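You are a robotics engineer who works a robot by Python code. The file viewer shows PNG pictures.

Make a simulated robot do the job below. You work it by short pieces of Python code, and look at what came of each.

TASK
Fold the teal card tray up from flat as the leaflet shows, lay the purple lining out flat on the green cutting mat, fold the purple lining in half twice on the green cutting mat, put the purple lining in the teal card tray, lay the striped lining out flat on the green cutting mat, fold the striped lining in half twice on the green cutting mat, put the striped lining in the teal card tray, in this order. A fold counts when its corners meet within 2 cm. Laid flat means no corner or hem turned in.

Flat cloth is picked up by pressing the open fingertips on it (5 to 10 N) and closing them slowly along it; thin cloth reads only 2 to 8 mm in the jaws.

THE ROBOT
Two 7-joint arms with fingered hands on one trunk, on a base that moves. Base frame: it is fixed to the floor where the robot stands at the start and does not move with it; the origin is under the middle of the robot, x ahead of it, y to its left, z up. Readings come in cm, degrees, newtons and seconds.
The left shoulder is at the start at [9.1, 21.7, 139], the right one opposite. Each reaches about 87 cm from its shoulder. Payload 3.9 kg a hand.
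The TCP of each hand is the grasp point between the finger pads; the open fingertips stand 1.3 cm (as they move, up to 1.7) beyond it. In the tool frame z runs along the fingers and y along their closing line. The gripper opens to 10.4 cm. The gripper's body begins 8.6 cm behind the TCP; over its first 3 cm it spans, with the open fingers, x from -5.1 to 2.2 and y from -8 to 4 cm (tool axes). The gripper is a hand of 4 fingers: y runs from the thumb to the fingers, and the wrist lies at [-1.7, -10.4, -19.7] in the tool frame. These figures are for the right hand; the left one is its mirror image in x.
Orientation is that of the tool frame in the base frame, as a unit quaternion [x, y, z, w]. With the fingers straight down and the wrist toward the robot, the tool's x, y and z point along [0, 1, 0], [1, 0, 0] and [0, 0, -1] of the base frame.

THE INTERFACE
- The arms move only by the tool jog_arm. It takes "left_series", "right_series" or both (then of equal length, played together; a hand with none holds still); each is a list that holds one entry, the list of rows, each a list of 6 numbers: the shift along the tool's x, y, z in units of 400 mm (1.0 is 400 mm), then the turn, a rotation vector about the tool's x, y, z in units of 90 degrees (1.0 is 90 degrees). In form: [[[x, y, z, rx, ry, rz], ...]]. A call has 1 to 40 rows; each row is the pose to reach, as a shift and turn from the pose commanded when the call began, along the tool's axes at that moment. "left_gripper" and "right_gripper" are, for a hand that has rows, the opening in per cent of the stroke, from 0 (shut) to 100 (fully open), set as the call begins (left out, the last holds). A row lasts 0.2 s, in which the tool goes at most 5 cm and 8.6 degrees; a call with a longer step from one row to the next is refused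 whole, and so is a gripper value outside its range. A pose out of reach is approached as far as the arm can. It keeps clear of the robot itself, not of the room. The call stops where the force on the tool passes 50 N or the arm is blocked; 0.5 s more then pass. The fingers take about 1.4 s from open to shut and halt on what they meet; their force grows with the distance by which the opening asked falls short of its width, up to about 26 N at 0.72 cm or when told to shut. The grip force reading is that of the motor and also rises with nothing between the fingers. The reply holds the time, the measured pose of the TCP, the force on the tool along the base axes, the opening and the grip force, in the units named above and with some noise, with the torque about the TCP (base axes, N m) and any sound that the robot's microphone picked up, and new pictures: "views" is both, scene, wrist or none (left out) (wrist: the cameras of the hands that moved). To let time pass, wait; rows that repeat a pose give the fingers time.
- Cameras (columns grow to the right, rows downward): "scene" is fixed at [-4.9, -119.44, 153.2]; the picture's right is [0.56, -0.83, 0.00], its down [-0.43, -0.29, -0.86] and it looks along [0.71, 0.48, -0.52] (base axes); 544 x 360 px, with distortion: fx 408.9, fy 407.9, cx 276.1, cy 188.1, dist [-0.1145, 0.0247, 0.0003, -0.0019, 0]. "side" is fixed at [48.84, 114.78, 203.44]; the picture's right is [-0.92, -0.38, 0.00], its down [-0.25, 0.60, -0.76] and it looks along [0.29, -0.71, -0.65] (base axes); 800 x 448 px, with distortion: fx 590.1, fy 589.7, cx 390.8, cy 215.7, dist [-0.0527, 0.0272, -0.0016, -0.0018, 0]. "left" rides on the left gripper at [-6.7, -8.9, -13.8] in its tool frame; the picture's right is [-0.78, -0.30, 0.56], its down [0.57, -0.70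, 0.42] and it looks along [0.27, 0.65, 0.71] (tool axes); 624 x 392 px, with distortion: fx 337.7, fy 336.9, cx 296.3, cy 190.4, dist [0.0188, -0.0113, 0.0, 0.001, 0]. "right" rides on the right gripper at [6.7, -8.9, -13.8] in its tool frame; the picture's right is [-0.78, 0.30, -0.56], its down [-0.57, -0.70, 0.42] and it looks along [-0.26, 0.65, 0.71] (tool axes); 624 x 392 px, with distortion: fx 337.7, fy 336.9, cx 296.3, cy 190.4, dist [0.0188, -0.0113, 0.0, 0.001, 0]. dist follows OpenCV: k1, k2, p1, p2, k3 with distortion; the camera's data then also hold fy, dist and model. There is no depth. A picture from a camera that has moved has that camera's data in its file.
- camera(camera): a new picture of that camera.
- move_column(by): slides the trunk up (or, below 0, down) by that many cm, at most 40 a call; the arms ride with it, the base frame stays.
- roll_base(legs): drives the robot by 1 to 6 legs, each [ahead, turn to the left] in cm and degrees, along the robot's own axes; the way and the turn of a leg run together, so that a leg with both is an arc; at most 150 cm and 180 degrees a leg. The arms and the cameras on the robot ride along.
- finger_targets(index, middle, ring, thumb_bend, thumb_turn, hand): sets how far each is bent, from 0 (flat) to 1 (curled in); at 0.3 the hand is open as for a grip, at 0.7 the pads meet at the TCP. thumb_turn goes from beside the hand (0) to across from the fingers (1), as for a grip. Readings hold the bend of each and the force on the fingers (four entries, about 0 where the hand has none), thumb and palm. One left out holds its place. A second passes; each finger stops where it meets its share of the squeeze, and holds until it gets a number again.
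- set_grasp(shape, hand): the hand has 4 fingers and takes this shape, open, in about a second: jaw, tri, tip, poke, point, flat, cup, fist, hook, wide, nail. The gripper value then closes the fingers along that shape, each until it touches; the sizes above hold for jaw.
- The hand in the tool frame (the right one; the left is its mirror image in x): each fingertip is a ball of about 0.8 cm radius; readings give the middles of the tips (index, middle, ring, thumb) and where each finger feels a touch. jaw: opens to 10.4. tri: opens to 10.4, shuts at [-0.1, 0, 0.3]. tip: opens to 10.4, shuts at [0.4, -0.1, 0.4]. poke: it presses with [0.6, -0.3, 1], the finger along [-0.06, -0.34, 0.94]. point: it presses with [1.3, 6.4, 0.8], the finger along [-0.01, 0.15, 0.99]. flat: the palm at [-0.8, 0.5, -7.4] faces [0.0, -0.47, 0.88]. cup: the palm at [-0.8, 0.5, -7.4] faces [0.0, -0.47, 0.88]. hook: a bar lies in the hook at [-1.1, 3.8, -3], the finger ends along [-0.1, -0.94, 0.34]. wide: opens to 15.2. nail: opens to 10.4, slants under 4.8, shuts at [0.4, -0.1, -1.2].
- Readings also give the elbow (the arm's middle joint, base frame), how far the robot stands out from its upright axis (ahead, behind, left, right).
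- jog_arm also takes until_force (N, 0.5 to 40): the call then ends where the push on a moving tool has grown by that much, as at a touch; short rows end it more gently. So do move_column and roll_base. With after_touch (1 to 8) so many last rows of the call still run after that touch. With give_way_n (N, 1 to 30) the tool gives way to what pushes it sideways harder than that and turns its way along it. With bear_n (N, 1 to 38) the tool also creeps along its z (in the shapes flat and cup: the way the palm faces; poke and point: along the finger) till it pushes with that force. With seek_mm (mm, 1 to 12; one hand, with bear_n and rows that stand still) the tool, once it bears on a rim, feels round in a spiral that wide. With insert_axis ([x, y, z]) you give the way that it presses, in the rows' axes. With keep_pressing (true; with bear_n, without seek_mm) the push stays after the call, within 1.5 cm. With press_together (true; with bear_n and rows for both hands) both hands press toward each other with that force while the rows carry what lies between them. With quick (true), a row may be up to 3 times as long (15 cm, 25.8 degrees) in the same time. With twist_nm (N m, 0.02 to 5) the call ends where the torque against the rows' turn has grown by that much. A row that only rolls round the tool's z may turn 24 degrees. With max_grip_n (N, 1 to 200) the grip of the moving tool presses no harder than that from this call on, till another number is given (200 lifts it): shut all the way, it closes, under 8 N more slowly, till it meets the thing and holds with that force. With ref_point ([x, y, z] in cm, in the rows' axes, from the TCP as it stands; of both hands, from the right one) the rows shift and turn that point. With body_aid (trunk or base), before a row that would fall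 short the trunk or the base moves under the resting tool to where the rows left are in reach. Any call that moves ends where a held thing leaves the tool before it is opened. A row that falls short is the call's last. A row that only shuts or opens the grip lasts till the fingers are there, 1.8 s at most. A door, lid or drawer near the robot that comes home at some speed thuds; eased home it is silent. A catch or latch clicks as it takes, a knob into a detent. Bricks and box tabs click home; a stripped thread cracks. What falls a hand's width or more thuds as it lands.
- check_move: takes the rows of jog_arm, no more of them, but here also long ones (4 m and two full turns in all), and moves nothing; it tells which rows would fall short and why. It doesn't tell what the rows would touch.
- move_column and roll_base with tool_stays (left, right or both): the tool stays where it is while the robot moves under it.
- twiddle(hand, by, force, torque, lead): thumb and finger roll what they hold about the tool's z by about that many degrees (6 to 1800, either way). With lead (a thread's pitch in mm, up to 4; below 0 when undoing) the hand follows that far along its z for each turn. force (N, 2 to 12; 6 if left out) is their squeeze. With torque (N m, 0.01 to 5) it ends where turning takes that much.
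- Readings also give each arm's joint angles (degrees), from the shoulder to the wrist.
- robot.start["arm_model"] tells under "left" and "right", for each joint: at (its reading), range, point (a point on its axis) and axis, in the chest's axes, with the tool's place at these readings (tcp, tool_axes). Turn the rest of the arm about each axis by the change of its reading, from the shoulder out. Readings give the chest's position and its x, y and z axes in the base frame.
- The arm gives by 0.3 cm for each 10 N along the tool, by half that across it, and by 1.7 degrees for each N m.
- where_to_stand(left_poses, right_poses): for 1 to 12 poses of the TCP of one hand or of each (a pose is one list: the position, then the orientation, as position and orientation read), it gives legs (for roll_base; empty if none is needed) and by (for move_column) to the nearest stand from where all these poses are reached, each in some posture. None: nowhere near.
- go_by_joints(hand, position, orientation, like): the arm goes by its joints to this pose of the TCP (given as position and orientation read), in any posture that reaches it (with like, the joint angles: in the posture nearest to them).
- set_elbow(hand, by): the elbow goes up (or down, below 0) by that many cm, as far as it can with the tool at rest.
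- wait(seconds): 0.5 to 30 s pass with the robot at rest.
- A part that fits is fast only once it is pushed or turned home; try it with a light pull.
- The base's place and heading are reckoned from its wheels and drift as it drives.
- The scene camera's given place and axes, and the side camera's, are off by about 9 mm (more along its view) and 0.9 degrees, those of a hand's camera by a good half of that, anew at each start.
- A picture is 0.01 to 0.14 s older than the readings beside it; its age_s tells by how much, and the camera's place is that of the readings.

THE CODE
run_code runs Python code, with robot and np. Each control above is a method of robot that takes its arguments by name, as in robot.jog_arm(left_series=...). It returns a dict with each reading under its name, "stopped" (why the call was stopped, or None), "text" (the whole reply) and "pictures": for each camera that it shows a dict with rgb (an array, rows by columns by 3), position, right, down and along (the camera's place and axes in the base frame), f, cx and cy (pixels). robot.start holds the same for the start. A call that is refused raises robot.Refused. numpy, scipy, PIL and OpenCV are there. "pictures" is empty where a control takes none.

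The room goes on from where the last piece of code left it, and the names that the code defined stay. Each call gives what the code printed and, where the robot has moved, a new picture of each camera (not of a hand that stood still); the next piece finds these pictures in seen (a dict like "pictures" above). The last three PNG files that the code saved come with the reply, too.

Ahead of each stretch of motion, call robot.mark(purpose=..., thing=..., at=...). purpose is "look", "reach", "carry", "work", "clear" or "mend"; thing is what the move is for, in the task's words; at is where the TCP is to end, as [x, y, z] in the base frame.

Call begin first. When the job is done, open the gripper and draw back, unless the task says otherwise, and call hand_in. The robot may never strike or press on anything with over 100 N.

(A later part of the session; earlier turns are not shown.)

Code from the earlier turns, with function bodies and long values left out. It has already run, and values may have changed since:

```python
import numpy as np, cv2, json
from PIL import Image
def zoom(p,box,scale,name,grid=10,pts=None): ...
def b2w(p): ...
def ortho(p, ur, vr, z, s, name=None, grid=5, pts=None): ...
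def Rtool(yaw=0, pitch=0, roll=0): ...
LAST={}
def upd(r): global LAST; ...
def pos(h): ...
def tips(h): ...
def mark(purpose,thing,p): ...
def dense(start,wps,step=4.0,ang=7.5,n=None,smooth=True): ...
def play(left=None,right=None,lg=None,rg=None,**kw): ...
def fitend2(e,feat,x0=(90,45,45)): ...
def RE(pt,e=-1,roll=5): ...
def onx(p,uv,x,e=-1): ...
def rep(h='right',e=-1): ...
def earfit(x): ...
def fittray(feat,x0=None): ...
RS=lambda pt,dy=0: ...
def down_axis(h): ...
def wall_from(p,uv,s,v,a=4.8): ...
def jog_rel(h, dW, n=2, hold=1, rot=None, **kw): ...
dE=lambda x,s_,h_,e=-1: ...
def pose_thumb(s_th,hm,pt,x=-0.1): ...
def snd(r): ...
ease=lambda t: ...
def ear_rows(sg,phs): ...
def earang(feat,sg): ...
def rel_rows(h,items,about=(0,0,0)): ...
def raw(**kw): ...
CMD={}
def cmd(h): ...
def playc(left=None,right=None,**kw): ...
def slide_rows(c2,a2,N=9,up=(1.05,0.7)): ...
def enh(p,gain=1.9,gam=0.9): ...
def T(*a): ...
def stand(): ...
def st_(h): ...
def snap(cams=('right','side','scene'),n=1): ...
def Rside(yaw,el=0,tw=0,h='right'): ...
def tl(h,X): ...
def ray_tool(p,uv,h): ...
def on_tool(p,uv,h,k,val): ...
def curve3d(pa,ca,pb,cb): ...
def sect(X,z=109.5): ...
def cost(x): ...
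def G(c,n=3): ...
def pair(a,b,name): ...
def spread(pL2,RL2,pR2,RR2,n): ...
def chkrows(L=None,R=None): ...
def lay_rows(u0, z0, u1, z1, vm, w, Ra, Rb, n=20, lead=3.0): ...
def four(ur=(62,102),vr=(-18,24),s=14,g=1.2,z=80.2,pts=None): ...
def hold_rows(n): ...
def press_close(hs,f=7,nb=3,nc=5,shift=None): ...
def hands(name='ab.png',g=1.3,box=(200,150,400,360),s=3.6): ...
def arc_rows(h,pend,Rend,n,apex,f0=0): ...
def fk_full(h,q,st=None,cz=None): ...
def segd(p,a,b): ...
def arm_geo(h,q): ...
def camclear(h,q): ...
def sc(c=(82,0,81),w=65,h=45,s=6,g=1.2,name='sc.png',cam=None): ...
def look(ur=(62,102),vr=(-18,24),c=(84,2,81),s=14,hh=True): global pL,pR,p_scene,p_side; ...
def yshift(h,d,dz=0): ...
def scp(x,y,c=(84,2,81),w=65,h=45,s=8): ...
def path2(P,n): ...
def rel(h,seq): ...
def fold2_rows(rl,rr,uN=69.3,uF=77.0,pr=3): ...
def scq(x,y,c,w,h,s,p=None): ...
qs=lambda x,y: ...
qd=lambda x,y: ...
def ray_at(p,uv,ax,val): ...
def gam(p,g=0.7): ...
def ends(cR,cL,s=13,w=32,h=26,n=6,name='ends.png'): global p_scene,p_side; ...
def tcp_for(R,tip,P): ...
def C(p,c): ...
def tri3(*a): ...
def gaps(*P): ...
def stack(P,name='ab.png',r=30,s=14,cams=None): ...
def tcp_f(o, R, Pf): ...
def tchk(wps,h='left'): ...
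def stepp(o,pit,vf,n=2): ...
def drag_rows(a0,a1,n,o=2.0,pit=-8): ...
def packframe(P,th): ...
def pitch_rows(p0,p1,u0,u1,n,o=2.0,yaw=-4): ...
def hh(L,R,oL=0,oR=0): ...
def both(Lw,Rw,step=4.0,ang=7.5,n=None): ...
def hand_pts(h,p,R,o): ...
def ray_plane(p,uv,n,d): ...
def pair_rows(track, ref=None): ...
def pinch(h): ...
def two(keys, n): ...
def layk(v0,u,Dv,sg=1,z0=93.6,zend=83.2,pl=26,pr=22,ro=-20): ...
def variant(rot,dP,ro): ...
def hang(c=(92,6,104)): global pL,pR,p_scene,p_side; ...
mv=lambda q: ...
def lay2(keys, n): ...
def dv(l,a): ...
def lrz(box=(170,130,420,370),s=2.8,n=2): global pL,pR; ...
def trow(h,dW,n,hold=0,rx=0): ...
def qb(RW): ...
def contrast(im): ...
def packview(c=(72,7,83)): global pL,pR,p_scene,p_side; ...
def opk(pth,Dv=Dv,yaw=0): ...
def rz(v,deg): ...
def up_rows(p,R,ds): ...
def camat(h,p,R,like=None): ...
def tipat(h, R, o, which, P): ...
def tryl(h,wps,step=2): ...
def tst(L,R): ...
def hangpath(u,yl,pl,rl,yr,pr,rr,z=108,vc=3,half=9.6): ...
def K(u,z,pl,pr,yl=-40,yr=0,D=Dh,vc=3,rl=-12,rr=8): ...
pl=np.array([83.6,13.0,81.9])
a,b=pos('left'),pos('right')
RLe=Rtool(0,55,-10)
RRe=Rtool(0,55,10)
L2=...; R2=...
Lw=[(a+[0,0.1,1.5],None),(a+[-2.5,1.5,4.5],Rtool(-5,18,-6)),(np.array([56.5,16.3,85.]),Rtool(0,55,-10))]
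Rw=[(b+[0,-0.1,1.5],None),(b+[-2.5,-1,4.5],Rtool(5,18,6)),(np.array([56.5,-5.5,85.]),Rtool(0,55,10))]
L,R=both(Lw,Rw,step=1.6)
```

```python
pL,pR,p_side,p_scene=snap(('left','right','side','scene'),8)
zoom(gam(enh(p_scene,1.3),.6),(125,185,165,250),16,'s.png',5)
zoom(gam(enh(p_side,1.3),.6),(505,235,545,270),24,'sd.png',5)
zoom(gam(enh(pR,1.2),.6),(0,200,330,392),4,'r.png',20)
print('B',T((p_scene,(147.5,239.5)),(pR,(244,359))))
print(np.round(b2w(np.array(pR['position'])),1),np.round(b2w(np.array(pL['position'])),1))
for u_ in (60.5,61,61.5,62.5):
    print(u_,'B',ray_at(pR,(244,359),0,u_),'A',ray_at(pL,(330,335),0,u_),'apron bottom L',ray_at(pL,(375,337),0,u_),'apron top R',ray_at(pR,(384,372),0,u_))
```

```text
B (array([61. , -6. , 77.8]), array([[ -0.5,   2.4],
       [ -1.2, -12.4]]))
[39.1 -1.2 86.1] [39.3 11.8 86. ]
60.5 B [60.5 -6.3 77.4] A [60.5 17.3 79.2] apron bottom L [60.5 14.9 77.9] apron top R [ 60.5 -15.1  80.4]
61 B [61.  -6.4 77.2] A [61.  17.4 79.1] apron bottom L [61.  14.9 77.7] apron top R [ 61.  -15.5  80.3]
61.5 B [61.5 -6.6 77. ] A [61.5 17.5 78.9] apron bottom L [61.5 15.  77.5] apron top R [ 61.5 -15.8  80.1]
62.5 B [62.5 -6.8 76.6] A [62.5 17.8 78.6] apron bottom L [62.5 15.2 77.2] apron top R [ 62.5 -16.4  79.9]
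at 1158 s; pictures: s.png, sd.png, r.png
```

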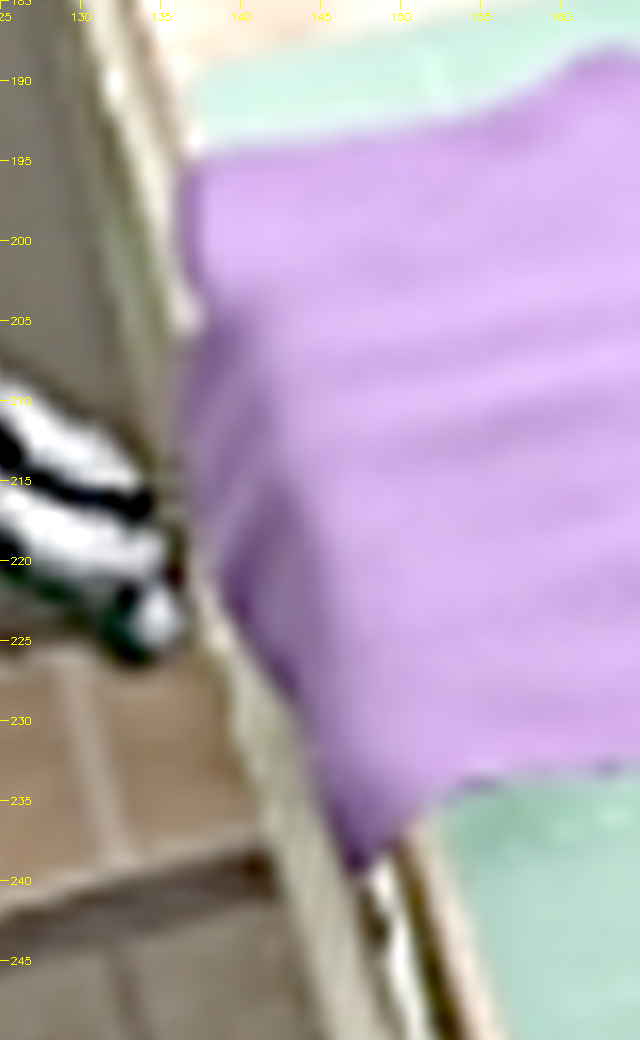

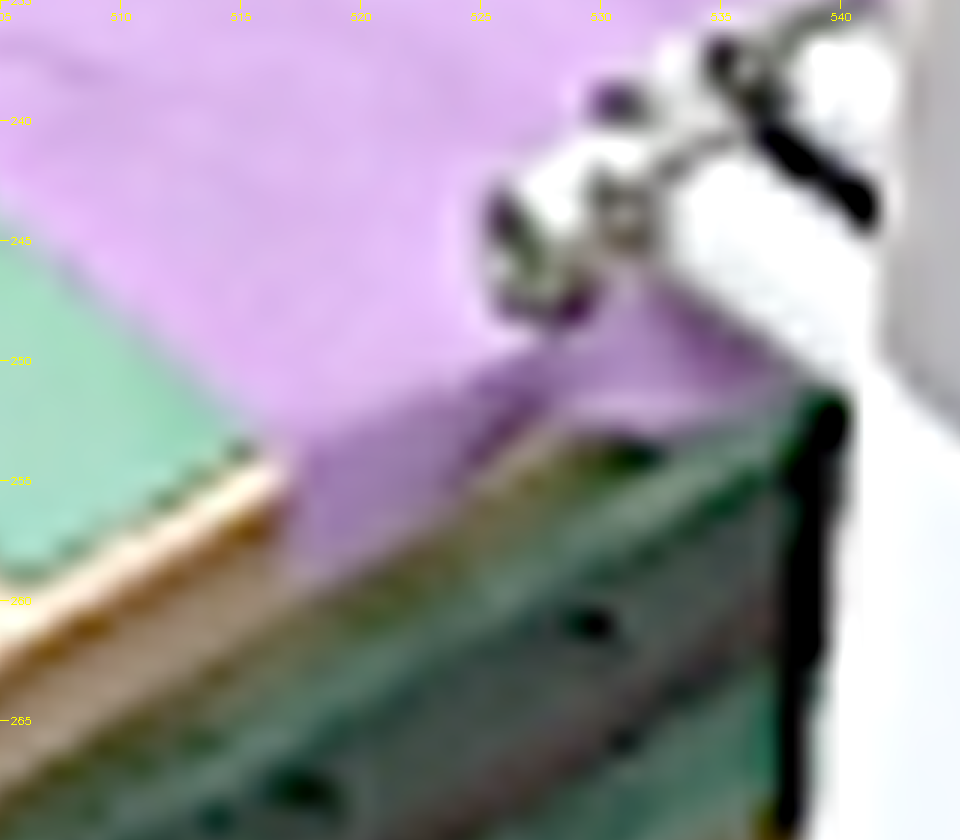

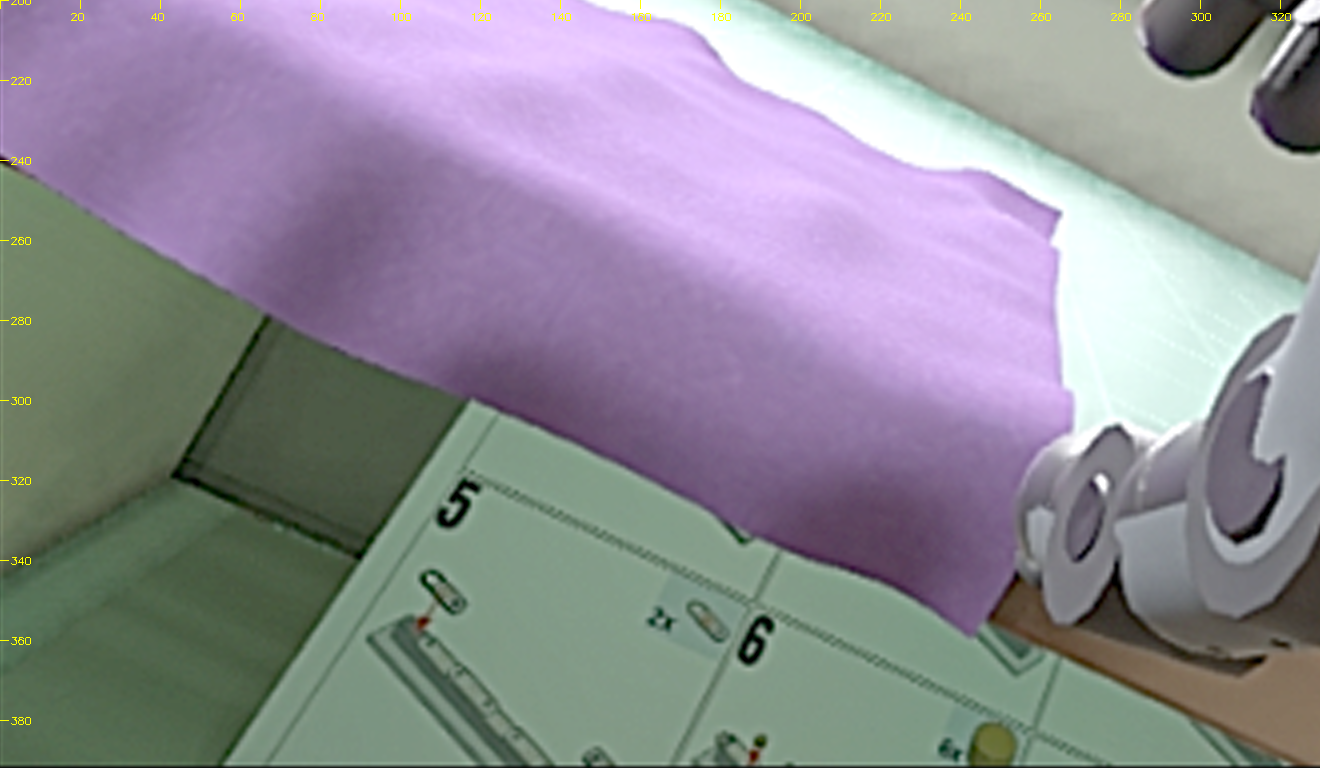

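```python
RLc=Rtool(0,0.5,-4);RRc=Rtool(0,0.5,4)
Lw=[(np.array([58,16.3,88.5]),Rtool(0,45,-9)),(np.array([68,16,91.]),Rtool(0,22,-6)),(np.array([80,17,91.]),Rtool(0,4,-4))]
Rw=[(np.array([58,-5.5,88.5]),Rtool(0,45,9)),(np.array([68,-6,91.]),Rtool(0,22,6)),(np.array([80,-8,91.]),Rtool(0,4,4))]
L,R=both(Lw,Rw,step=2.6);tst(L,R);assert chkrows(L,R)
mark('reach','purple lining',[83.5,14.5,81.8]);play(L,R,42,42);st_('left');st_('right')
print(LAST['left_joint angles'],LAST['right_joint angles'])
look((62,94),(-13,22),(76,3,82),15)
```

```text
11 [] (5.5, 39, 39) 25.0
  > stops so far: 2, the hardest at 80 N
left 1161.9 None p [80.46 17.07 90.85] F [ 0.6 -0.6  0.4] open 4.4 grip 0.1 ff [0.0, 0.0, 0.0, 0.0, 0.0, 0.0] bend [0.53, 0.53, 0.53, 0.53, 1.0]
right 1161.9 None p [79.96 -8.13 91.26] F [-0.3  0.5 -0.8] open 4.41 grip 0.1 ff [0.0, 0.1, 0.1, 0.0, 0.1, 0.0] bend [0.53, 0.53, 0.53, 0.53, 1.0]
[-3.4, 13.5, -43.2, 120.1, -18.7, -76.8, 46.3] [9.1, 73.4, -52.0, 133.3, 5.3, -55.9, 81.5]
at 1162 s; pictures: scene, right, left, side, four.png, sc.png
```

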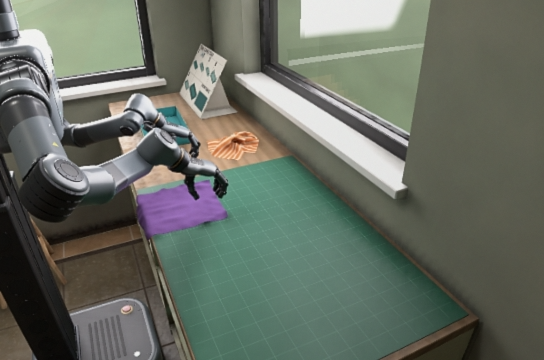

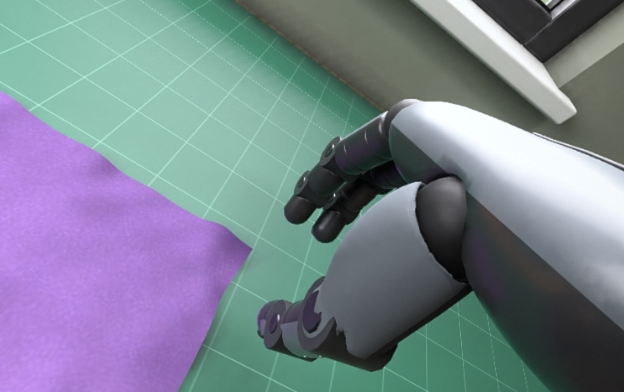

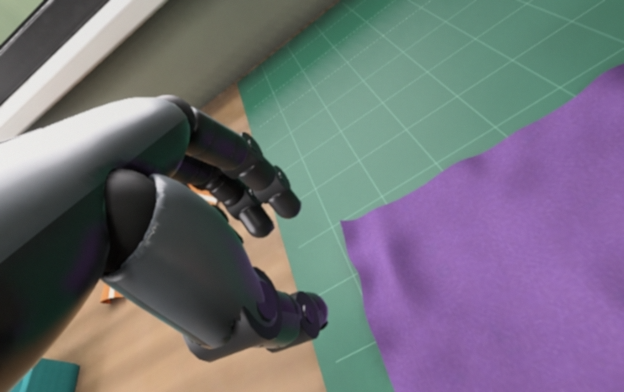

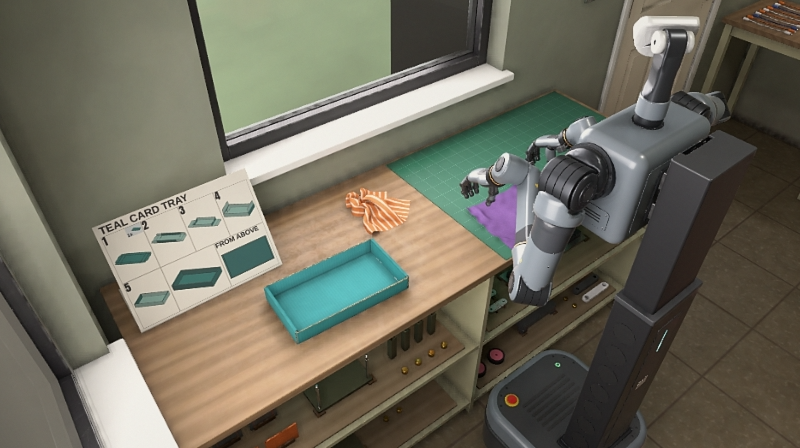

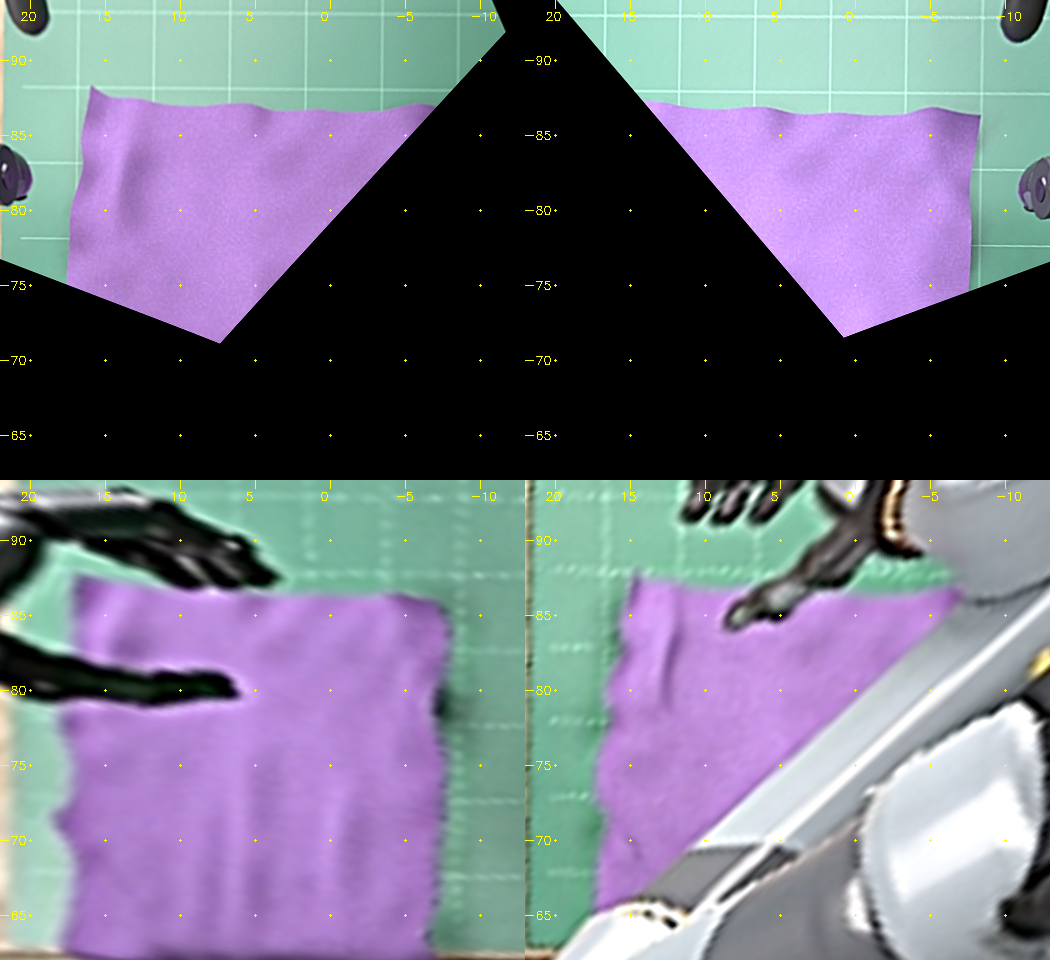

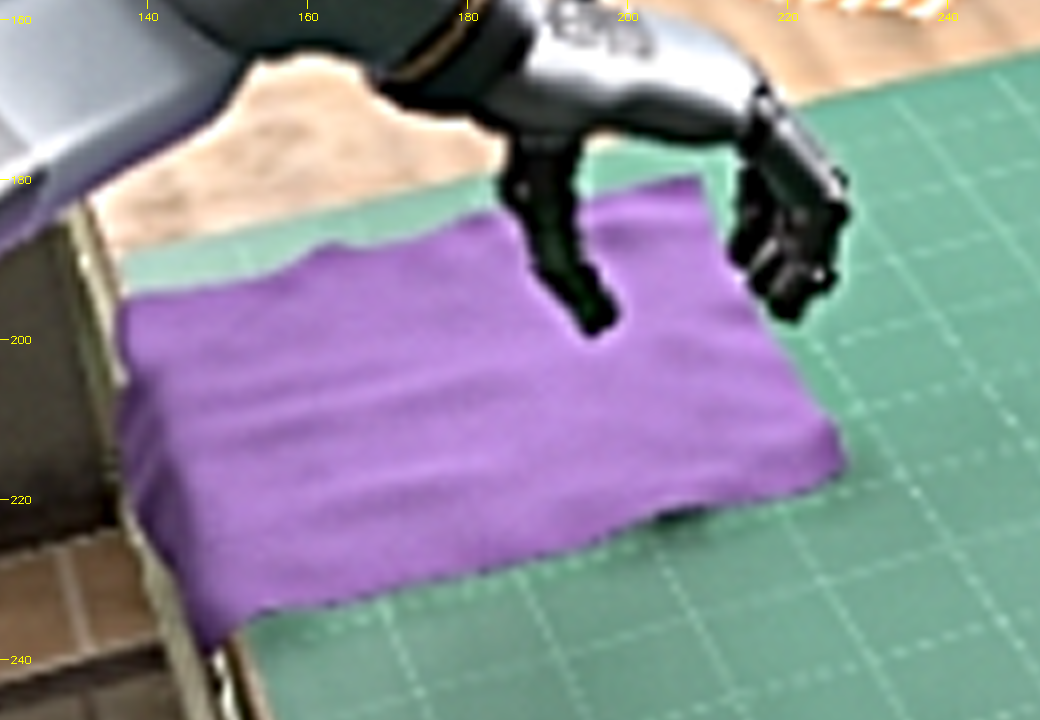

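```python
RLc=Rtool(-3,0.5,-4);RRc=Rtool(-3,0.5,4)
pl=np.array([83.15,14.2,82.1]);pr=np.array([82.2,-5.7,82.1])
L,R=both([(pl+[-0.3,0.3,3],RLc),(pl,RLc)],[(pr+[-0.3,-0.3,3],RRc),(pr,RRc)],step=1.8);tst(L,R);assert chkrows(L,R)
play(L,R)
for h in ('left','right'): st_(h);print(np.round(tips(h),1))
pL,pR=snap(('left','right'),3)
a_=ortho(enh(pL,1.2),(76,92),(7,21),36,0,None) if False else None
ims=[ortho(enh(pL,1.2),(76,92),(7,21),80.25,40,None,1000,tips('left')[:,:2]),ortho(enh(pR,1.2),(76,92),(-13,1),80.25,40,None,1000,tips('right')[:,:2])]
Image.fromarray(np.hstack(ims)).save('o.png')
lrz((170,130,430,370),3)
```

```text
6 [] (2.3, 39, 39) 24.1
  > stops so far: 2, the hardest at 80 N
left 1164.2 None p [82.99 14.3  82.11] F [ 0.8 -0.7  0.6] open 4.4 grip 0.1 ff [0.1, 0.0, 0.1, 0.0, 0.0, 0.0] bend [0.53, 0.53, 0.53, 0.53, 1.0]
[[86.  13.2 81.7]
 [86.1 15.2 81.6]
 [86.1 17.3 81.7]
 [79.9 14.4 81.7]]
right 1164.2 None p [82.17 -5.66 82.12] F [-0.1 -0.6  0. ] open 4.41 grip 0.1 ff [0.0, 0.0, 0.0, 0.1, 0.0, 0.0] bend [0.53, 0.53, 0.53, 0.53, 1.0]
[[85.1 -4.9 81.8]
 [85.1 -6.9 81.7]
 [85.  -9.1 82. ]
 [79.1 -5.4 81.8]]
at 1164 s; pictures: scene, right, left, side, o.png, lr.png
```

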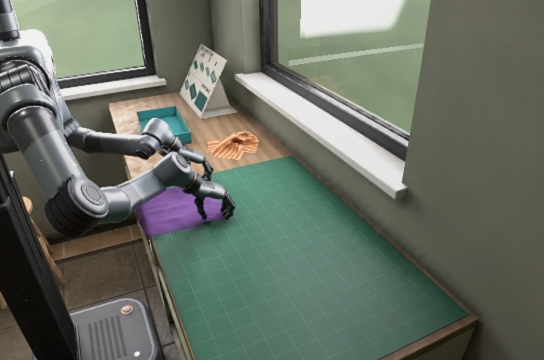

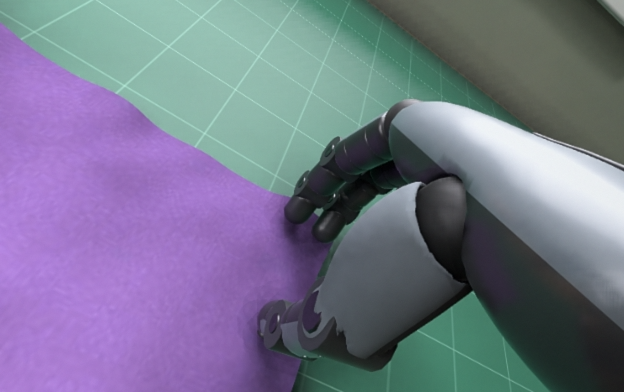

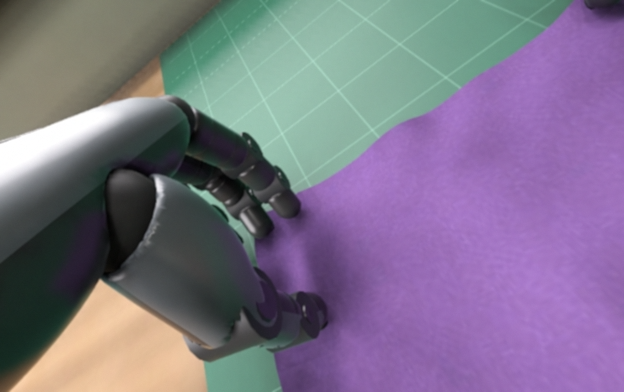

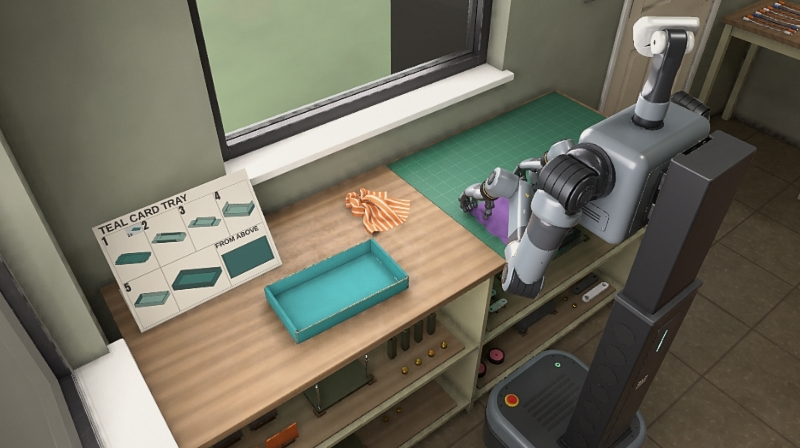

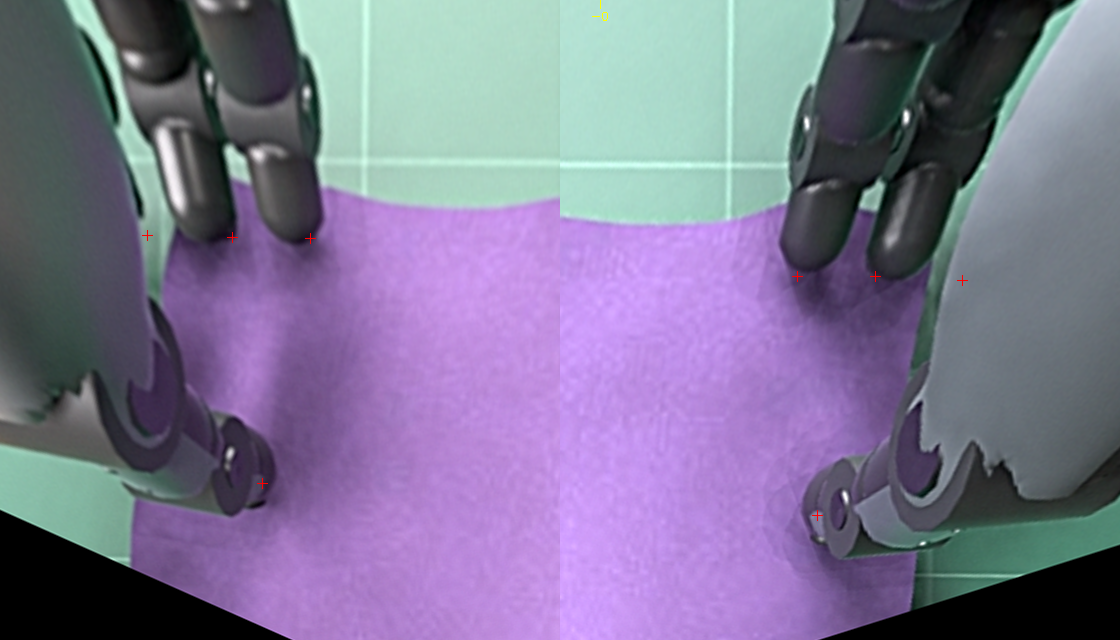

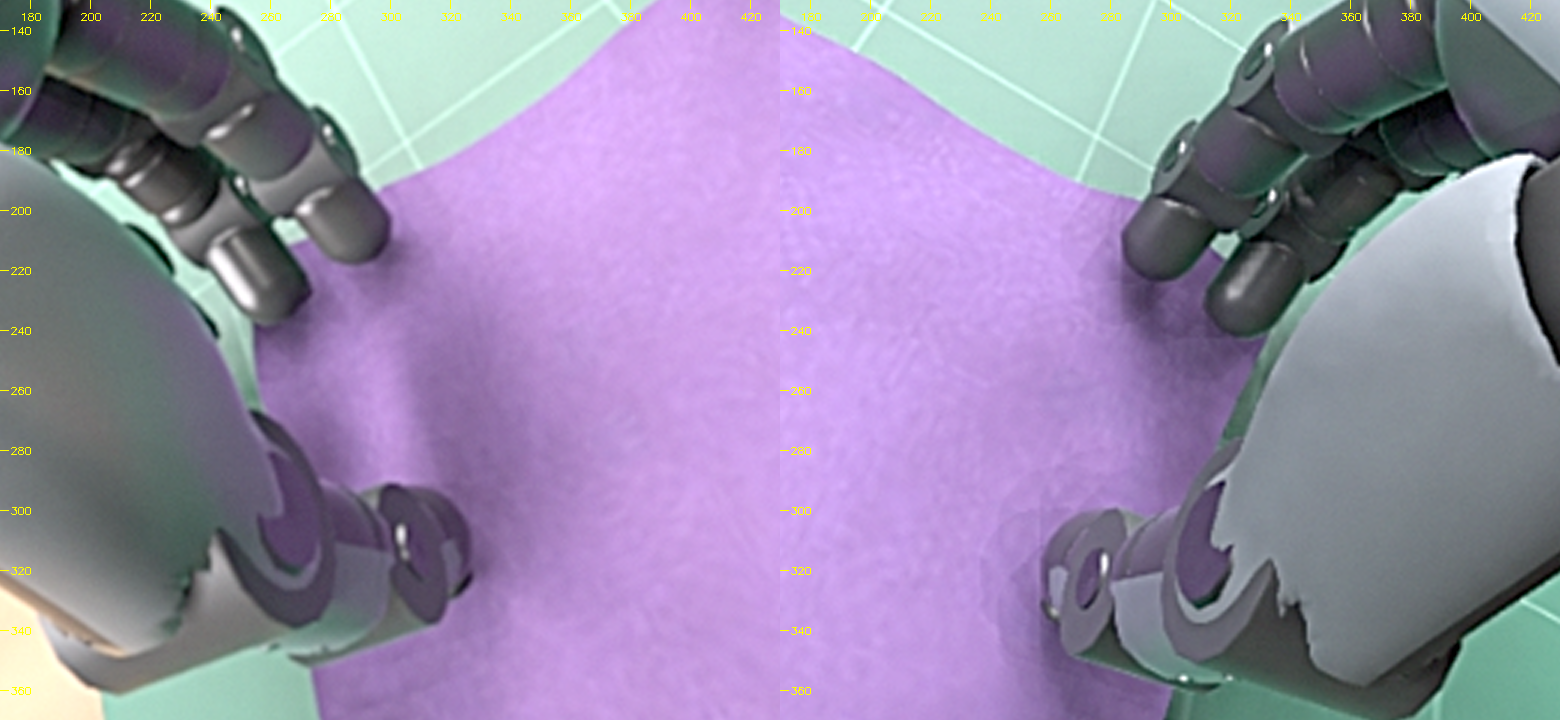

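```python
press_close(['left','right'],7,3,5)
CMD['left']=CMD['right']=None
a,b=pos('left'),pos('right');print(a-b,np.linalg.norm(a-b))
Dh=np.array([0,np.linalg.norm((a-b)[:2])-0.15,0]);m=(a+b)/2
RL0=Rtool(0,0,-4);RR0=Rtool(0,0,4)
keys=[(m+[0,0,2],(a-b)*0.995,RLc,RRc),(m+[1,0,7],Dh,RL0,RR0)]
L,R=lay2(keys,7);assert chkrows(L,R)
mark('work','purple lining',L[-1][0]);play(L,R);st_('left');st_('right')
lrz((150,130,450,392),2.6)
```

```text
> stops so far: 2, the hardest at 80 N
left 1165.3 None p [83.09 14.28 81.62] F [1.  0.1 7.7] open 4.38 grip 0.0 ff [0.0, 0.0, 0.0, 0.0, 0.0, 0.1] bend [0.53, 0.54, 0.53, 0.52, 1.0]
right 1165.3 None p [82.31 -5.66 81.64] F [ 0.5 -1.4  5.1] open 4.44 grip 0.0 ff [0.1, 0.0, 0.0, 0.0, 0.0, 0.0] bend [0.53, 0.53, 0.53, 0.53, 1.0]
  > stops so far: 2, the hardest at 80 N
left 1166.8 None p [82.85 14.25 81.72] F [-2.1 -0.6  7.3] open 0.76 grip 0.1 ff [0.0, 0.1, 0.0, 0.0, 0.0, 0.0] bend [0.68, 0.67, 0.7, 0.66, 1.0]
right 1166.8 None p [82.26 -5.57 81.66] F [-0.5 -0.1  7.3] open 1.07 grip 0.1 ff [0.0, 0.0, 0.0, 0.1, 0.0, 0.0] bend [0.68, 0.66, 0.69, 0.64, 1.0]
[ 0.59037642 19.81858864  0.06      ] 19.827470842243084
  > stops so far: 2, the hardest at 80 N
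left 1169.4 None p [83.59 14.14 88.58] F [ 0.6 -0.9 -0.1] open 0.01 grip 25.9 ff [0.0, 0.1, 0.1, 0.0, 0.0, 0.0] bend [0.7, 0.71, 0.72, 0.7, 1.0]
right 1169.4 None p [83.57 -5.42 88.43] F [-0.3  0.5 -0.1] open 0.0 grip 26.1 ff [0.0, 0.1, 0.1, 0.1, 0.1, 0.0] bend [0.72, 0.7, 0.72, 0.71, 1.0]
at 1169 s; pictures: scene, right, left, side, lr.png
```

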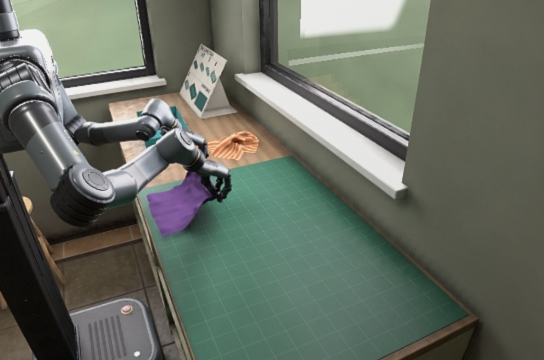

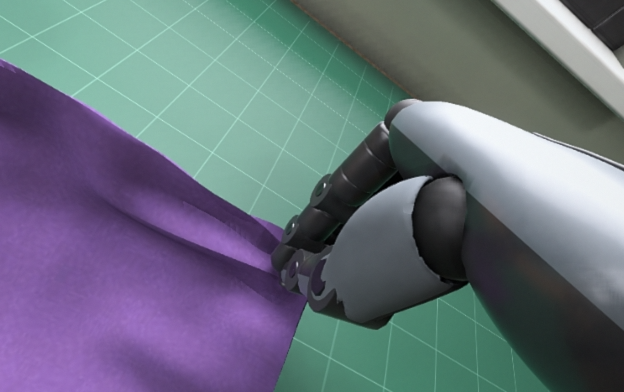

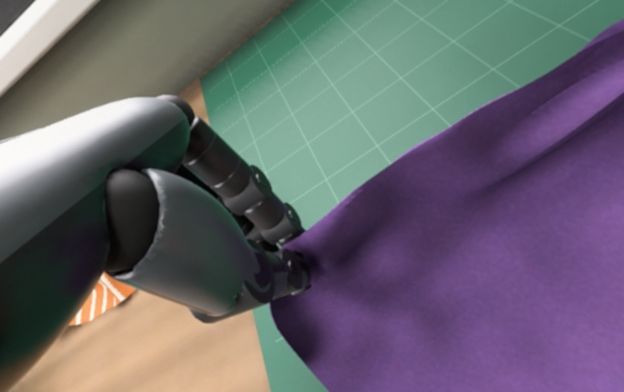

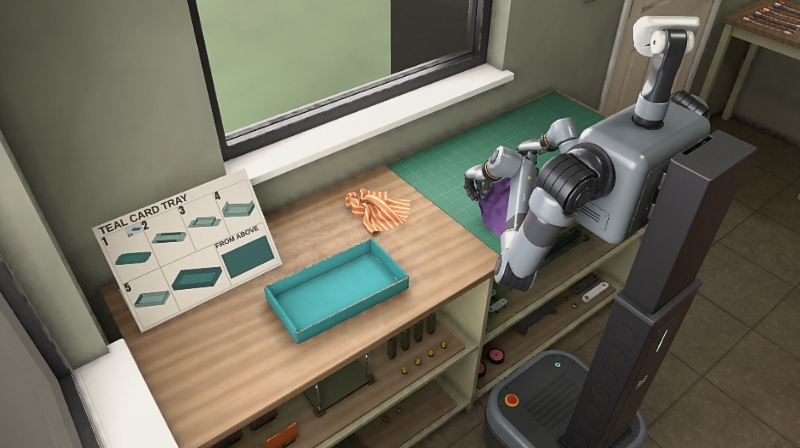

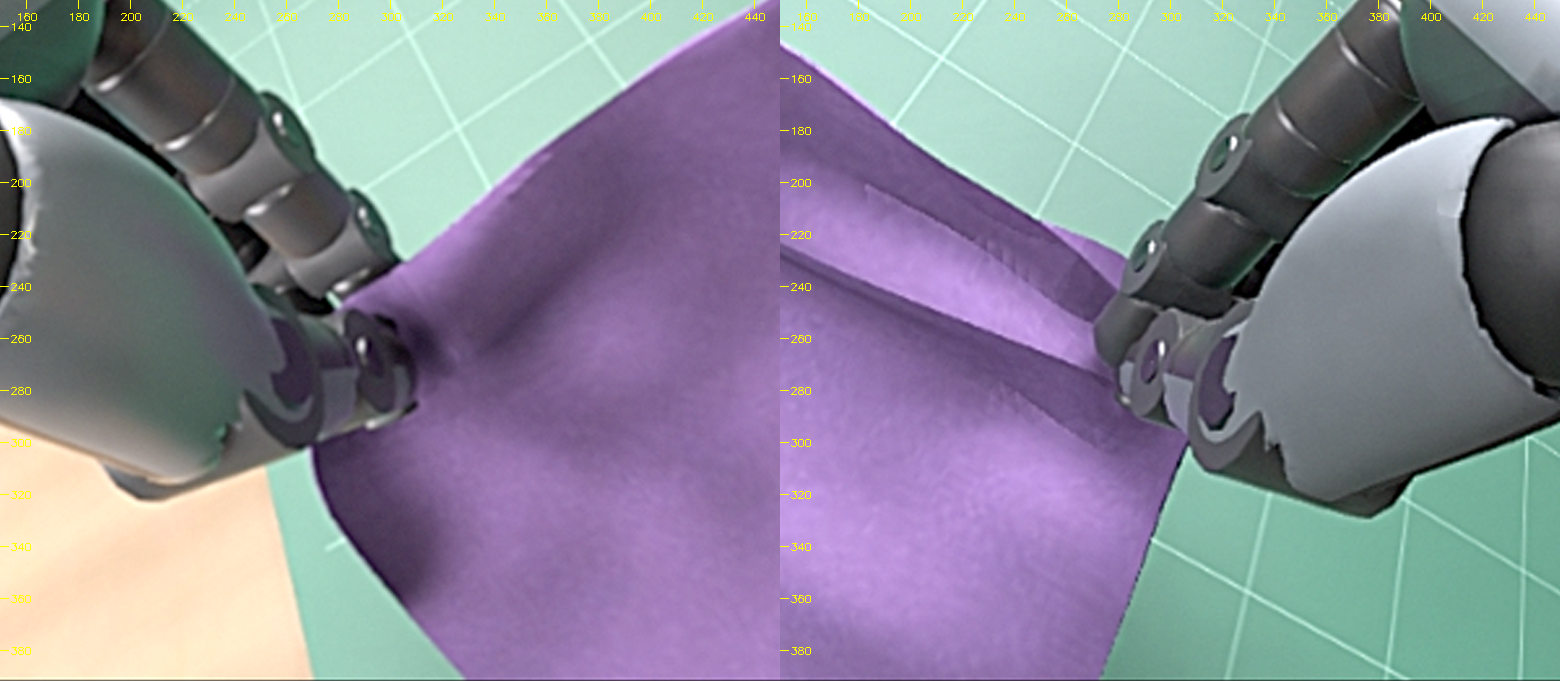

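```python
vc=3.5
def K2(u,z,p,D=None,dv=0,ro=4): return ((u,vc+dv,z),Dh if D is None else D,Rtool(0,p,-ro),Rtool(0,p,ro))
keys=[K2(86,97,2),K2(90,104,5),K2(91,106.3,6)]
L,R=lay2(keys,14);tst(L,R);assert chkrows(L,R)
mark('work','purple lining',L[-1][0]);play(L,R);st_('left');st_('right')
upd(robot.wait(seconds=1.0))
hang((90,3,94))
```

```text
14 [] (1.9, 39, 39) 19.7
  > stops so far: 2, the hardest at 80 N
left 1172.7 None p [ 90.99  13.22 106.17] F [ 0.2 -0.8  0. ] open 0.01 grip 25.8 ff [0.1, 0.1, 0.0, 0.0, 0.0, 0.1] bend [0.7, 0.71, 0.72, 0.7, 1.0]
right 1172.7 None p [ 91.08  -6.42 106.3 ] F [ 0.6 -0.2  0.2] open 0.0 grip 26.1 ff [0.0, 0.0, 0.0, 0.0, 0.0, 0.1] bend [0.72, 0.7, 0.72, 0.71, 1.0]
at 1175 s; pictures: scene, right, left, side, sd.png, a.png, lr.png
```

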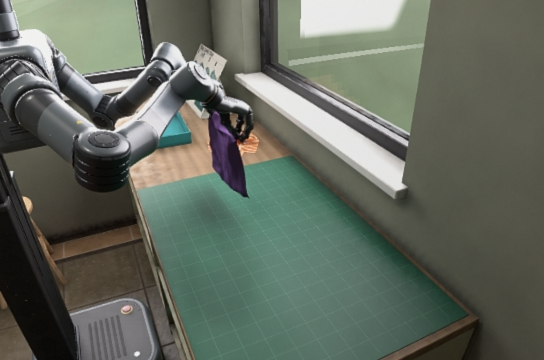

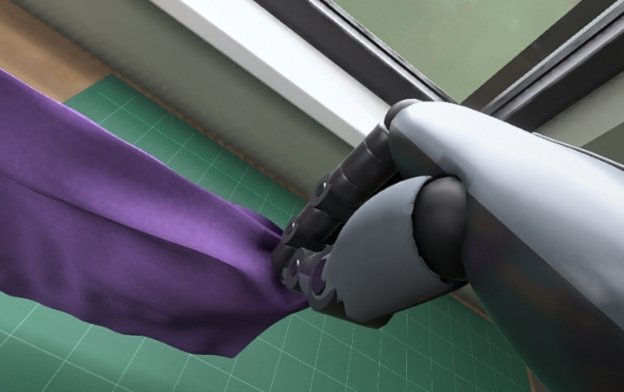

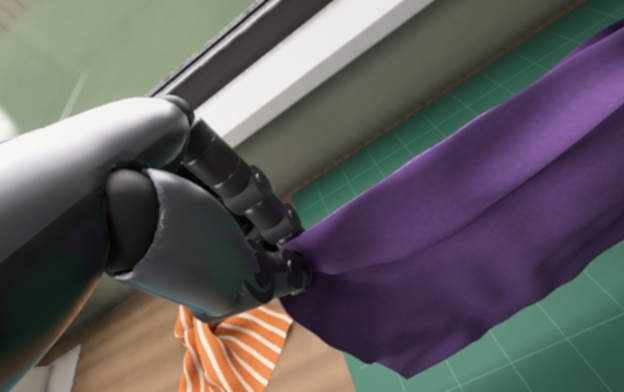

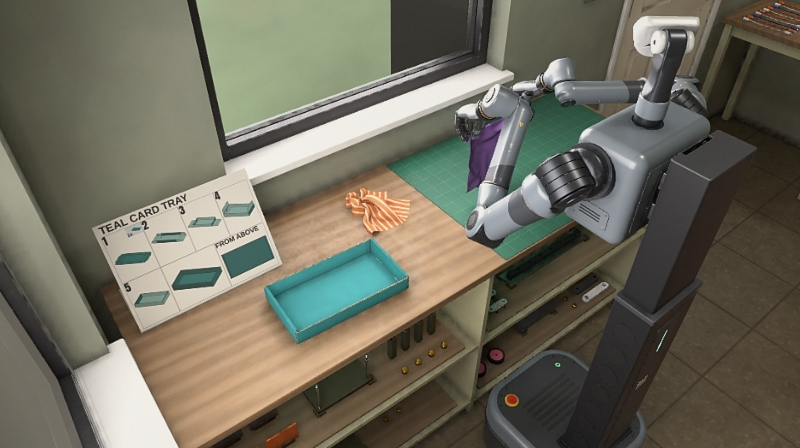

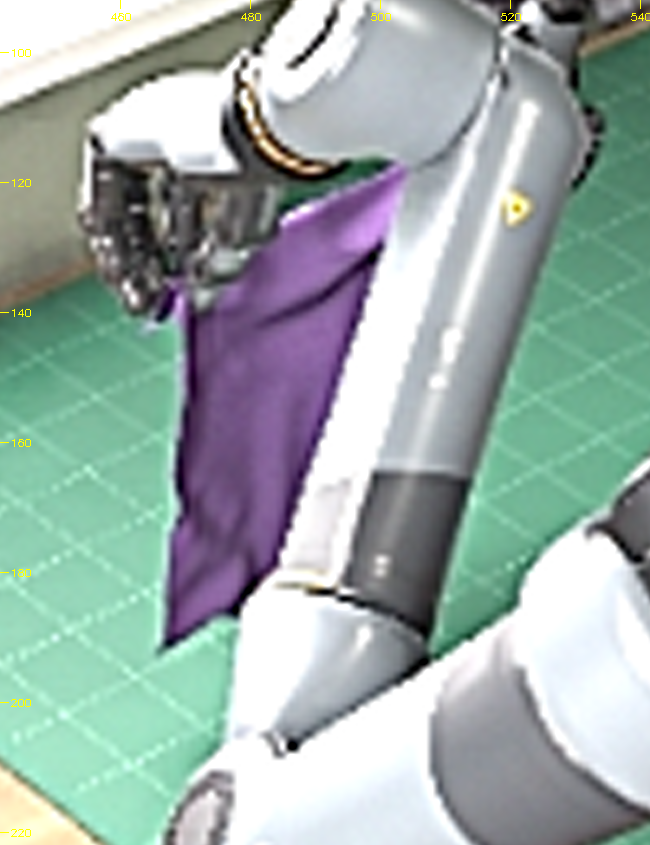

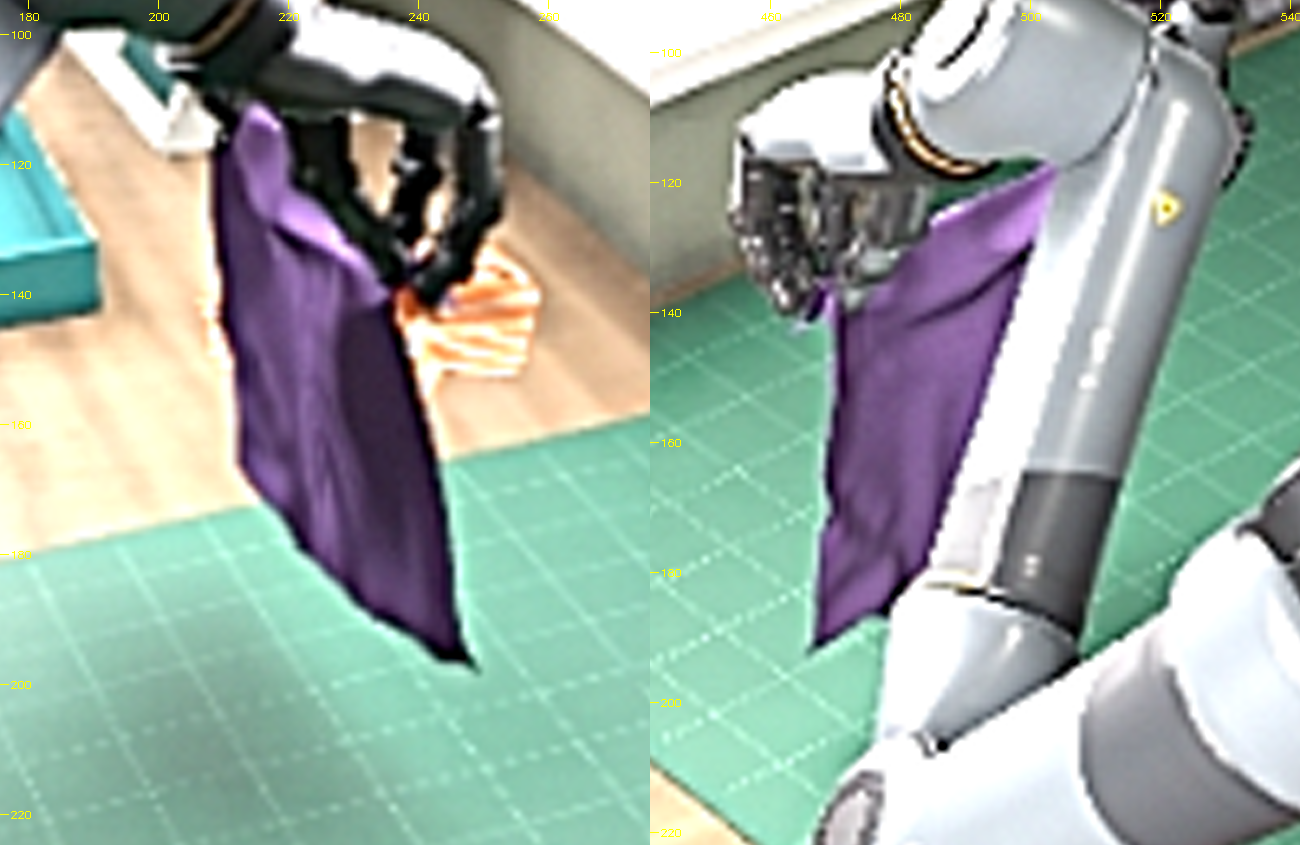

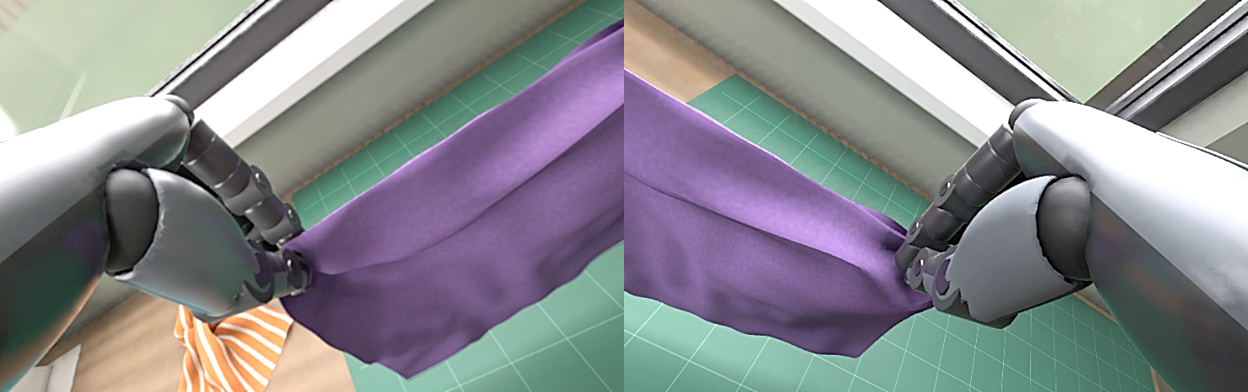

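```python
print('B',T((p_scene,(249.3,198.5)),(pR,(234,357))))
print('A',T((p_side,(466.3,192.7)),(pL,(410,379))), T((p_side,(466.3,192.7)),(p_scene,(212.5,166.5))))
print(np.round(tips('left'),1),np.round(tips('right'),1))
```

```text
B (array([ 91.9, -11.1,  87.2]), array([[ 0.2, -0.1],
       [-0.4,  0.6]]))
A (array([88.6, 14.6, 85.7]), array([[-0.1, -0.1],
       [ 0.4,  0.3]])) (array([88.7, 14.7, 86. ]), array([[-0.5, -0.6],
       [-0.5,  0.5]]))
[[ 91.6  12.5 105.8]
 [ 91.7  14.3 105.7]
 [ 91.   16.1 105.9]
 [ 90.1  13.3 105.7]] [[ 90.9  -5.7 106.1]
 [ 91.7  -7.5 105.7]
 [ 91.1  -9.4 106.1]
 [ 90.7  -6.6 106.2]]
at 1175 s; pictures: none, as the robot has not moved
```

```python
keys=[K2(88,102,8),K2(85.5,99.3,10),K2(82,96.8,12),K2(77,92.8,12),K2(72,88.4,10)]
L,R=lay2(keys,22);tst(L,R);assert chkrows(L,R)
mark('work','purple lining',L[-1][0]);play(L,R);st_('left');st_('right')
look((62,94),(-13,22),(78,3,82),15)
```

```text
22 [] (2.0, 39, 39) 19.7
  > stops so far: 2, the hardest at 80 N
left 1179.4 None p [72.   13.52 88.43] F [-0.2  0.1  0.2] open 0.01 grip 26.3 ff [0.0, 0.0, 0.1, 0.1, 0.1, 0.1] bend [0.7, 0.71, 0.72, 0.7, 1.0]
right 1179.4 None p [71.96 -6.43 88.49] F [-0.8 -0.1 -0.1] open 0.0 grip 25.6 ff [0.0, 0.0, 0.1, 0.1, 0.0, 0.1] bend [0.72, 0.7, 0.72, 0.72, 1.0]
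at 1181 s; pictures: scene, right, left, side, four.png, sc.png
```

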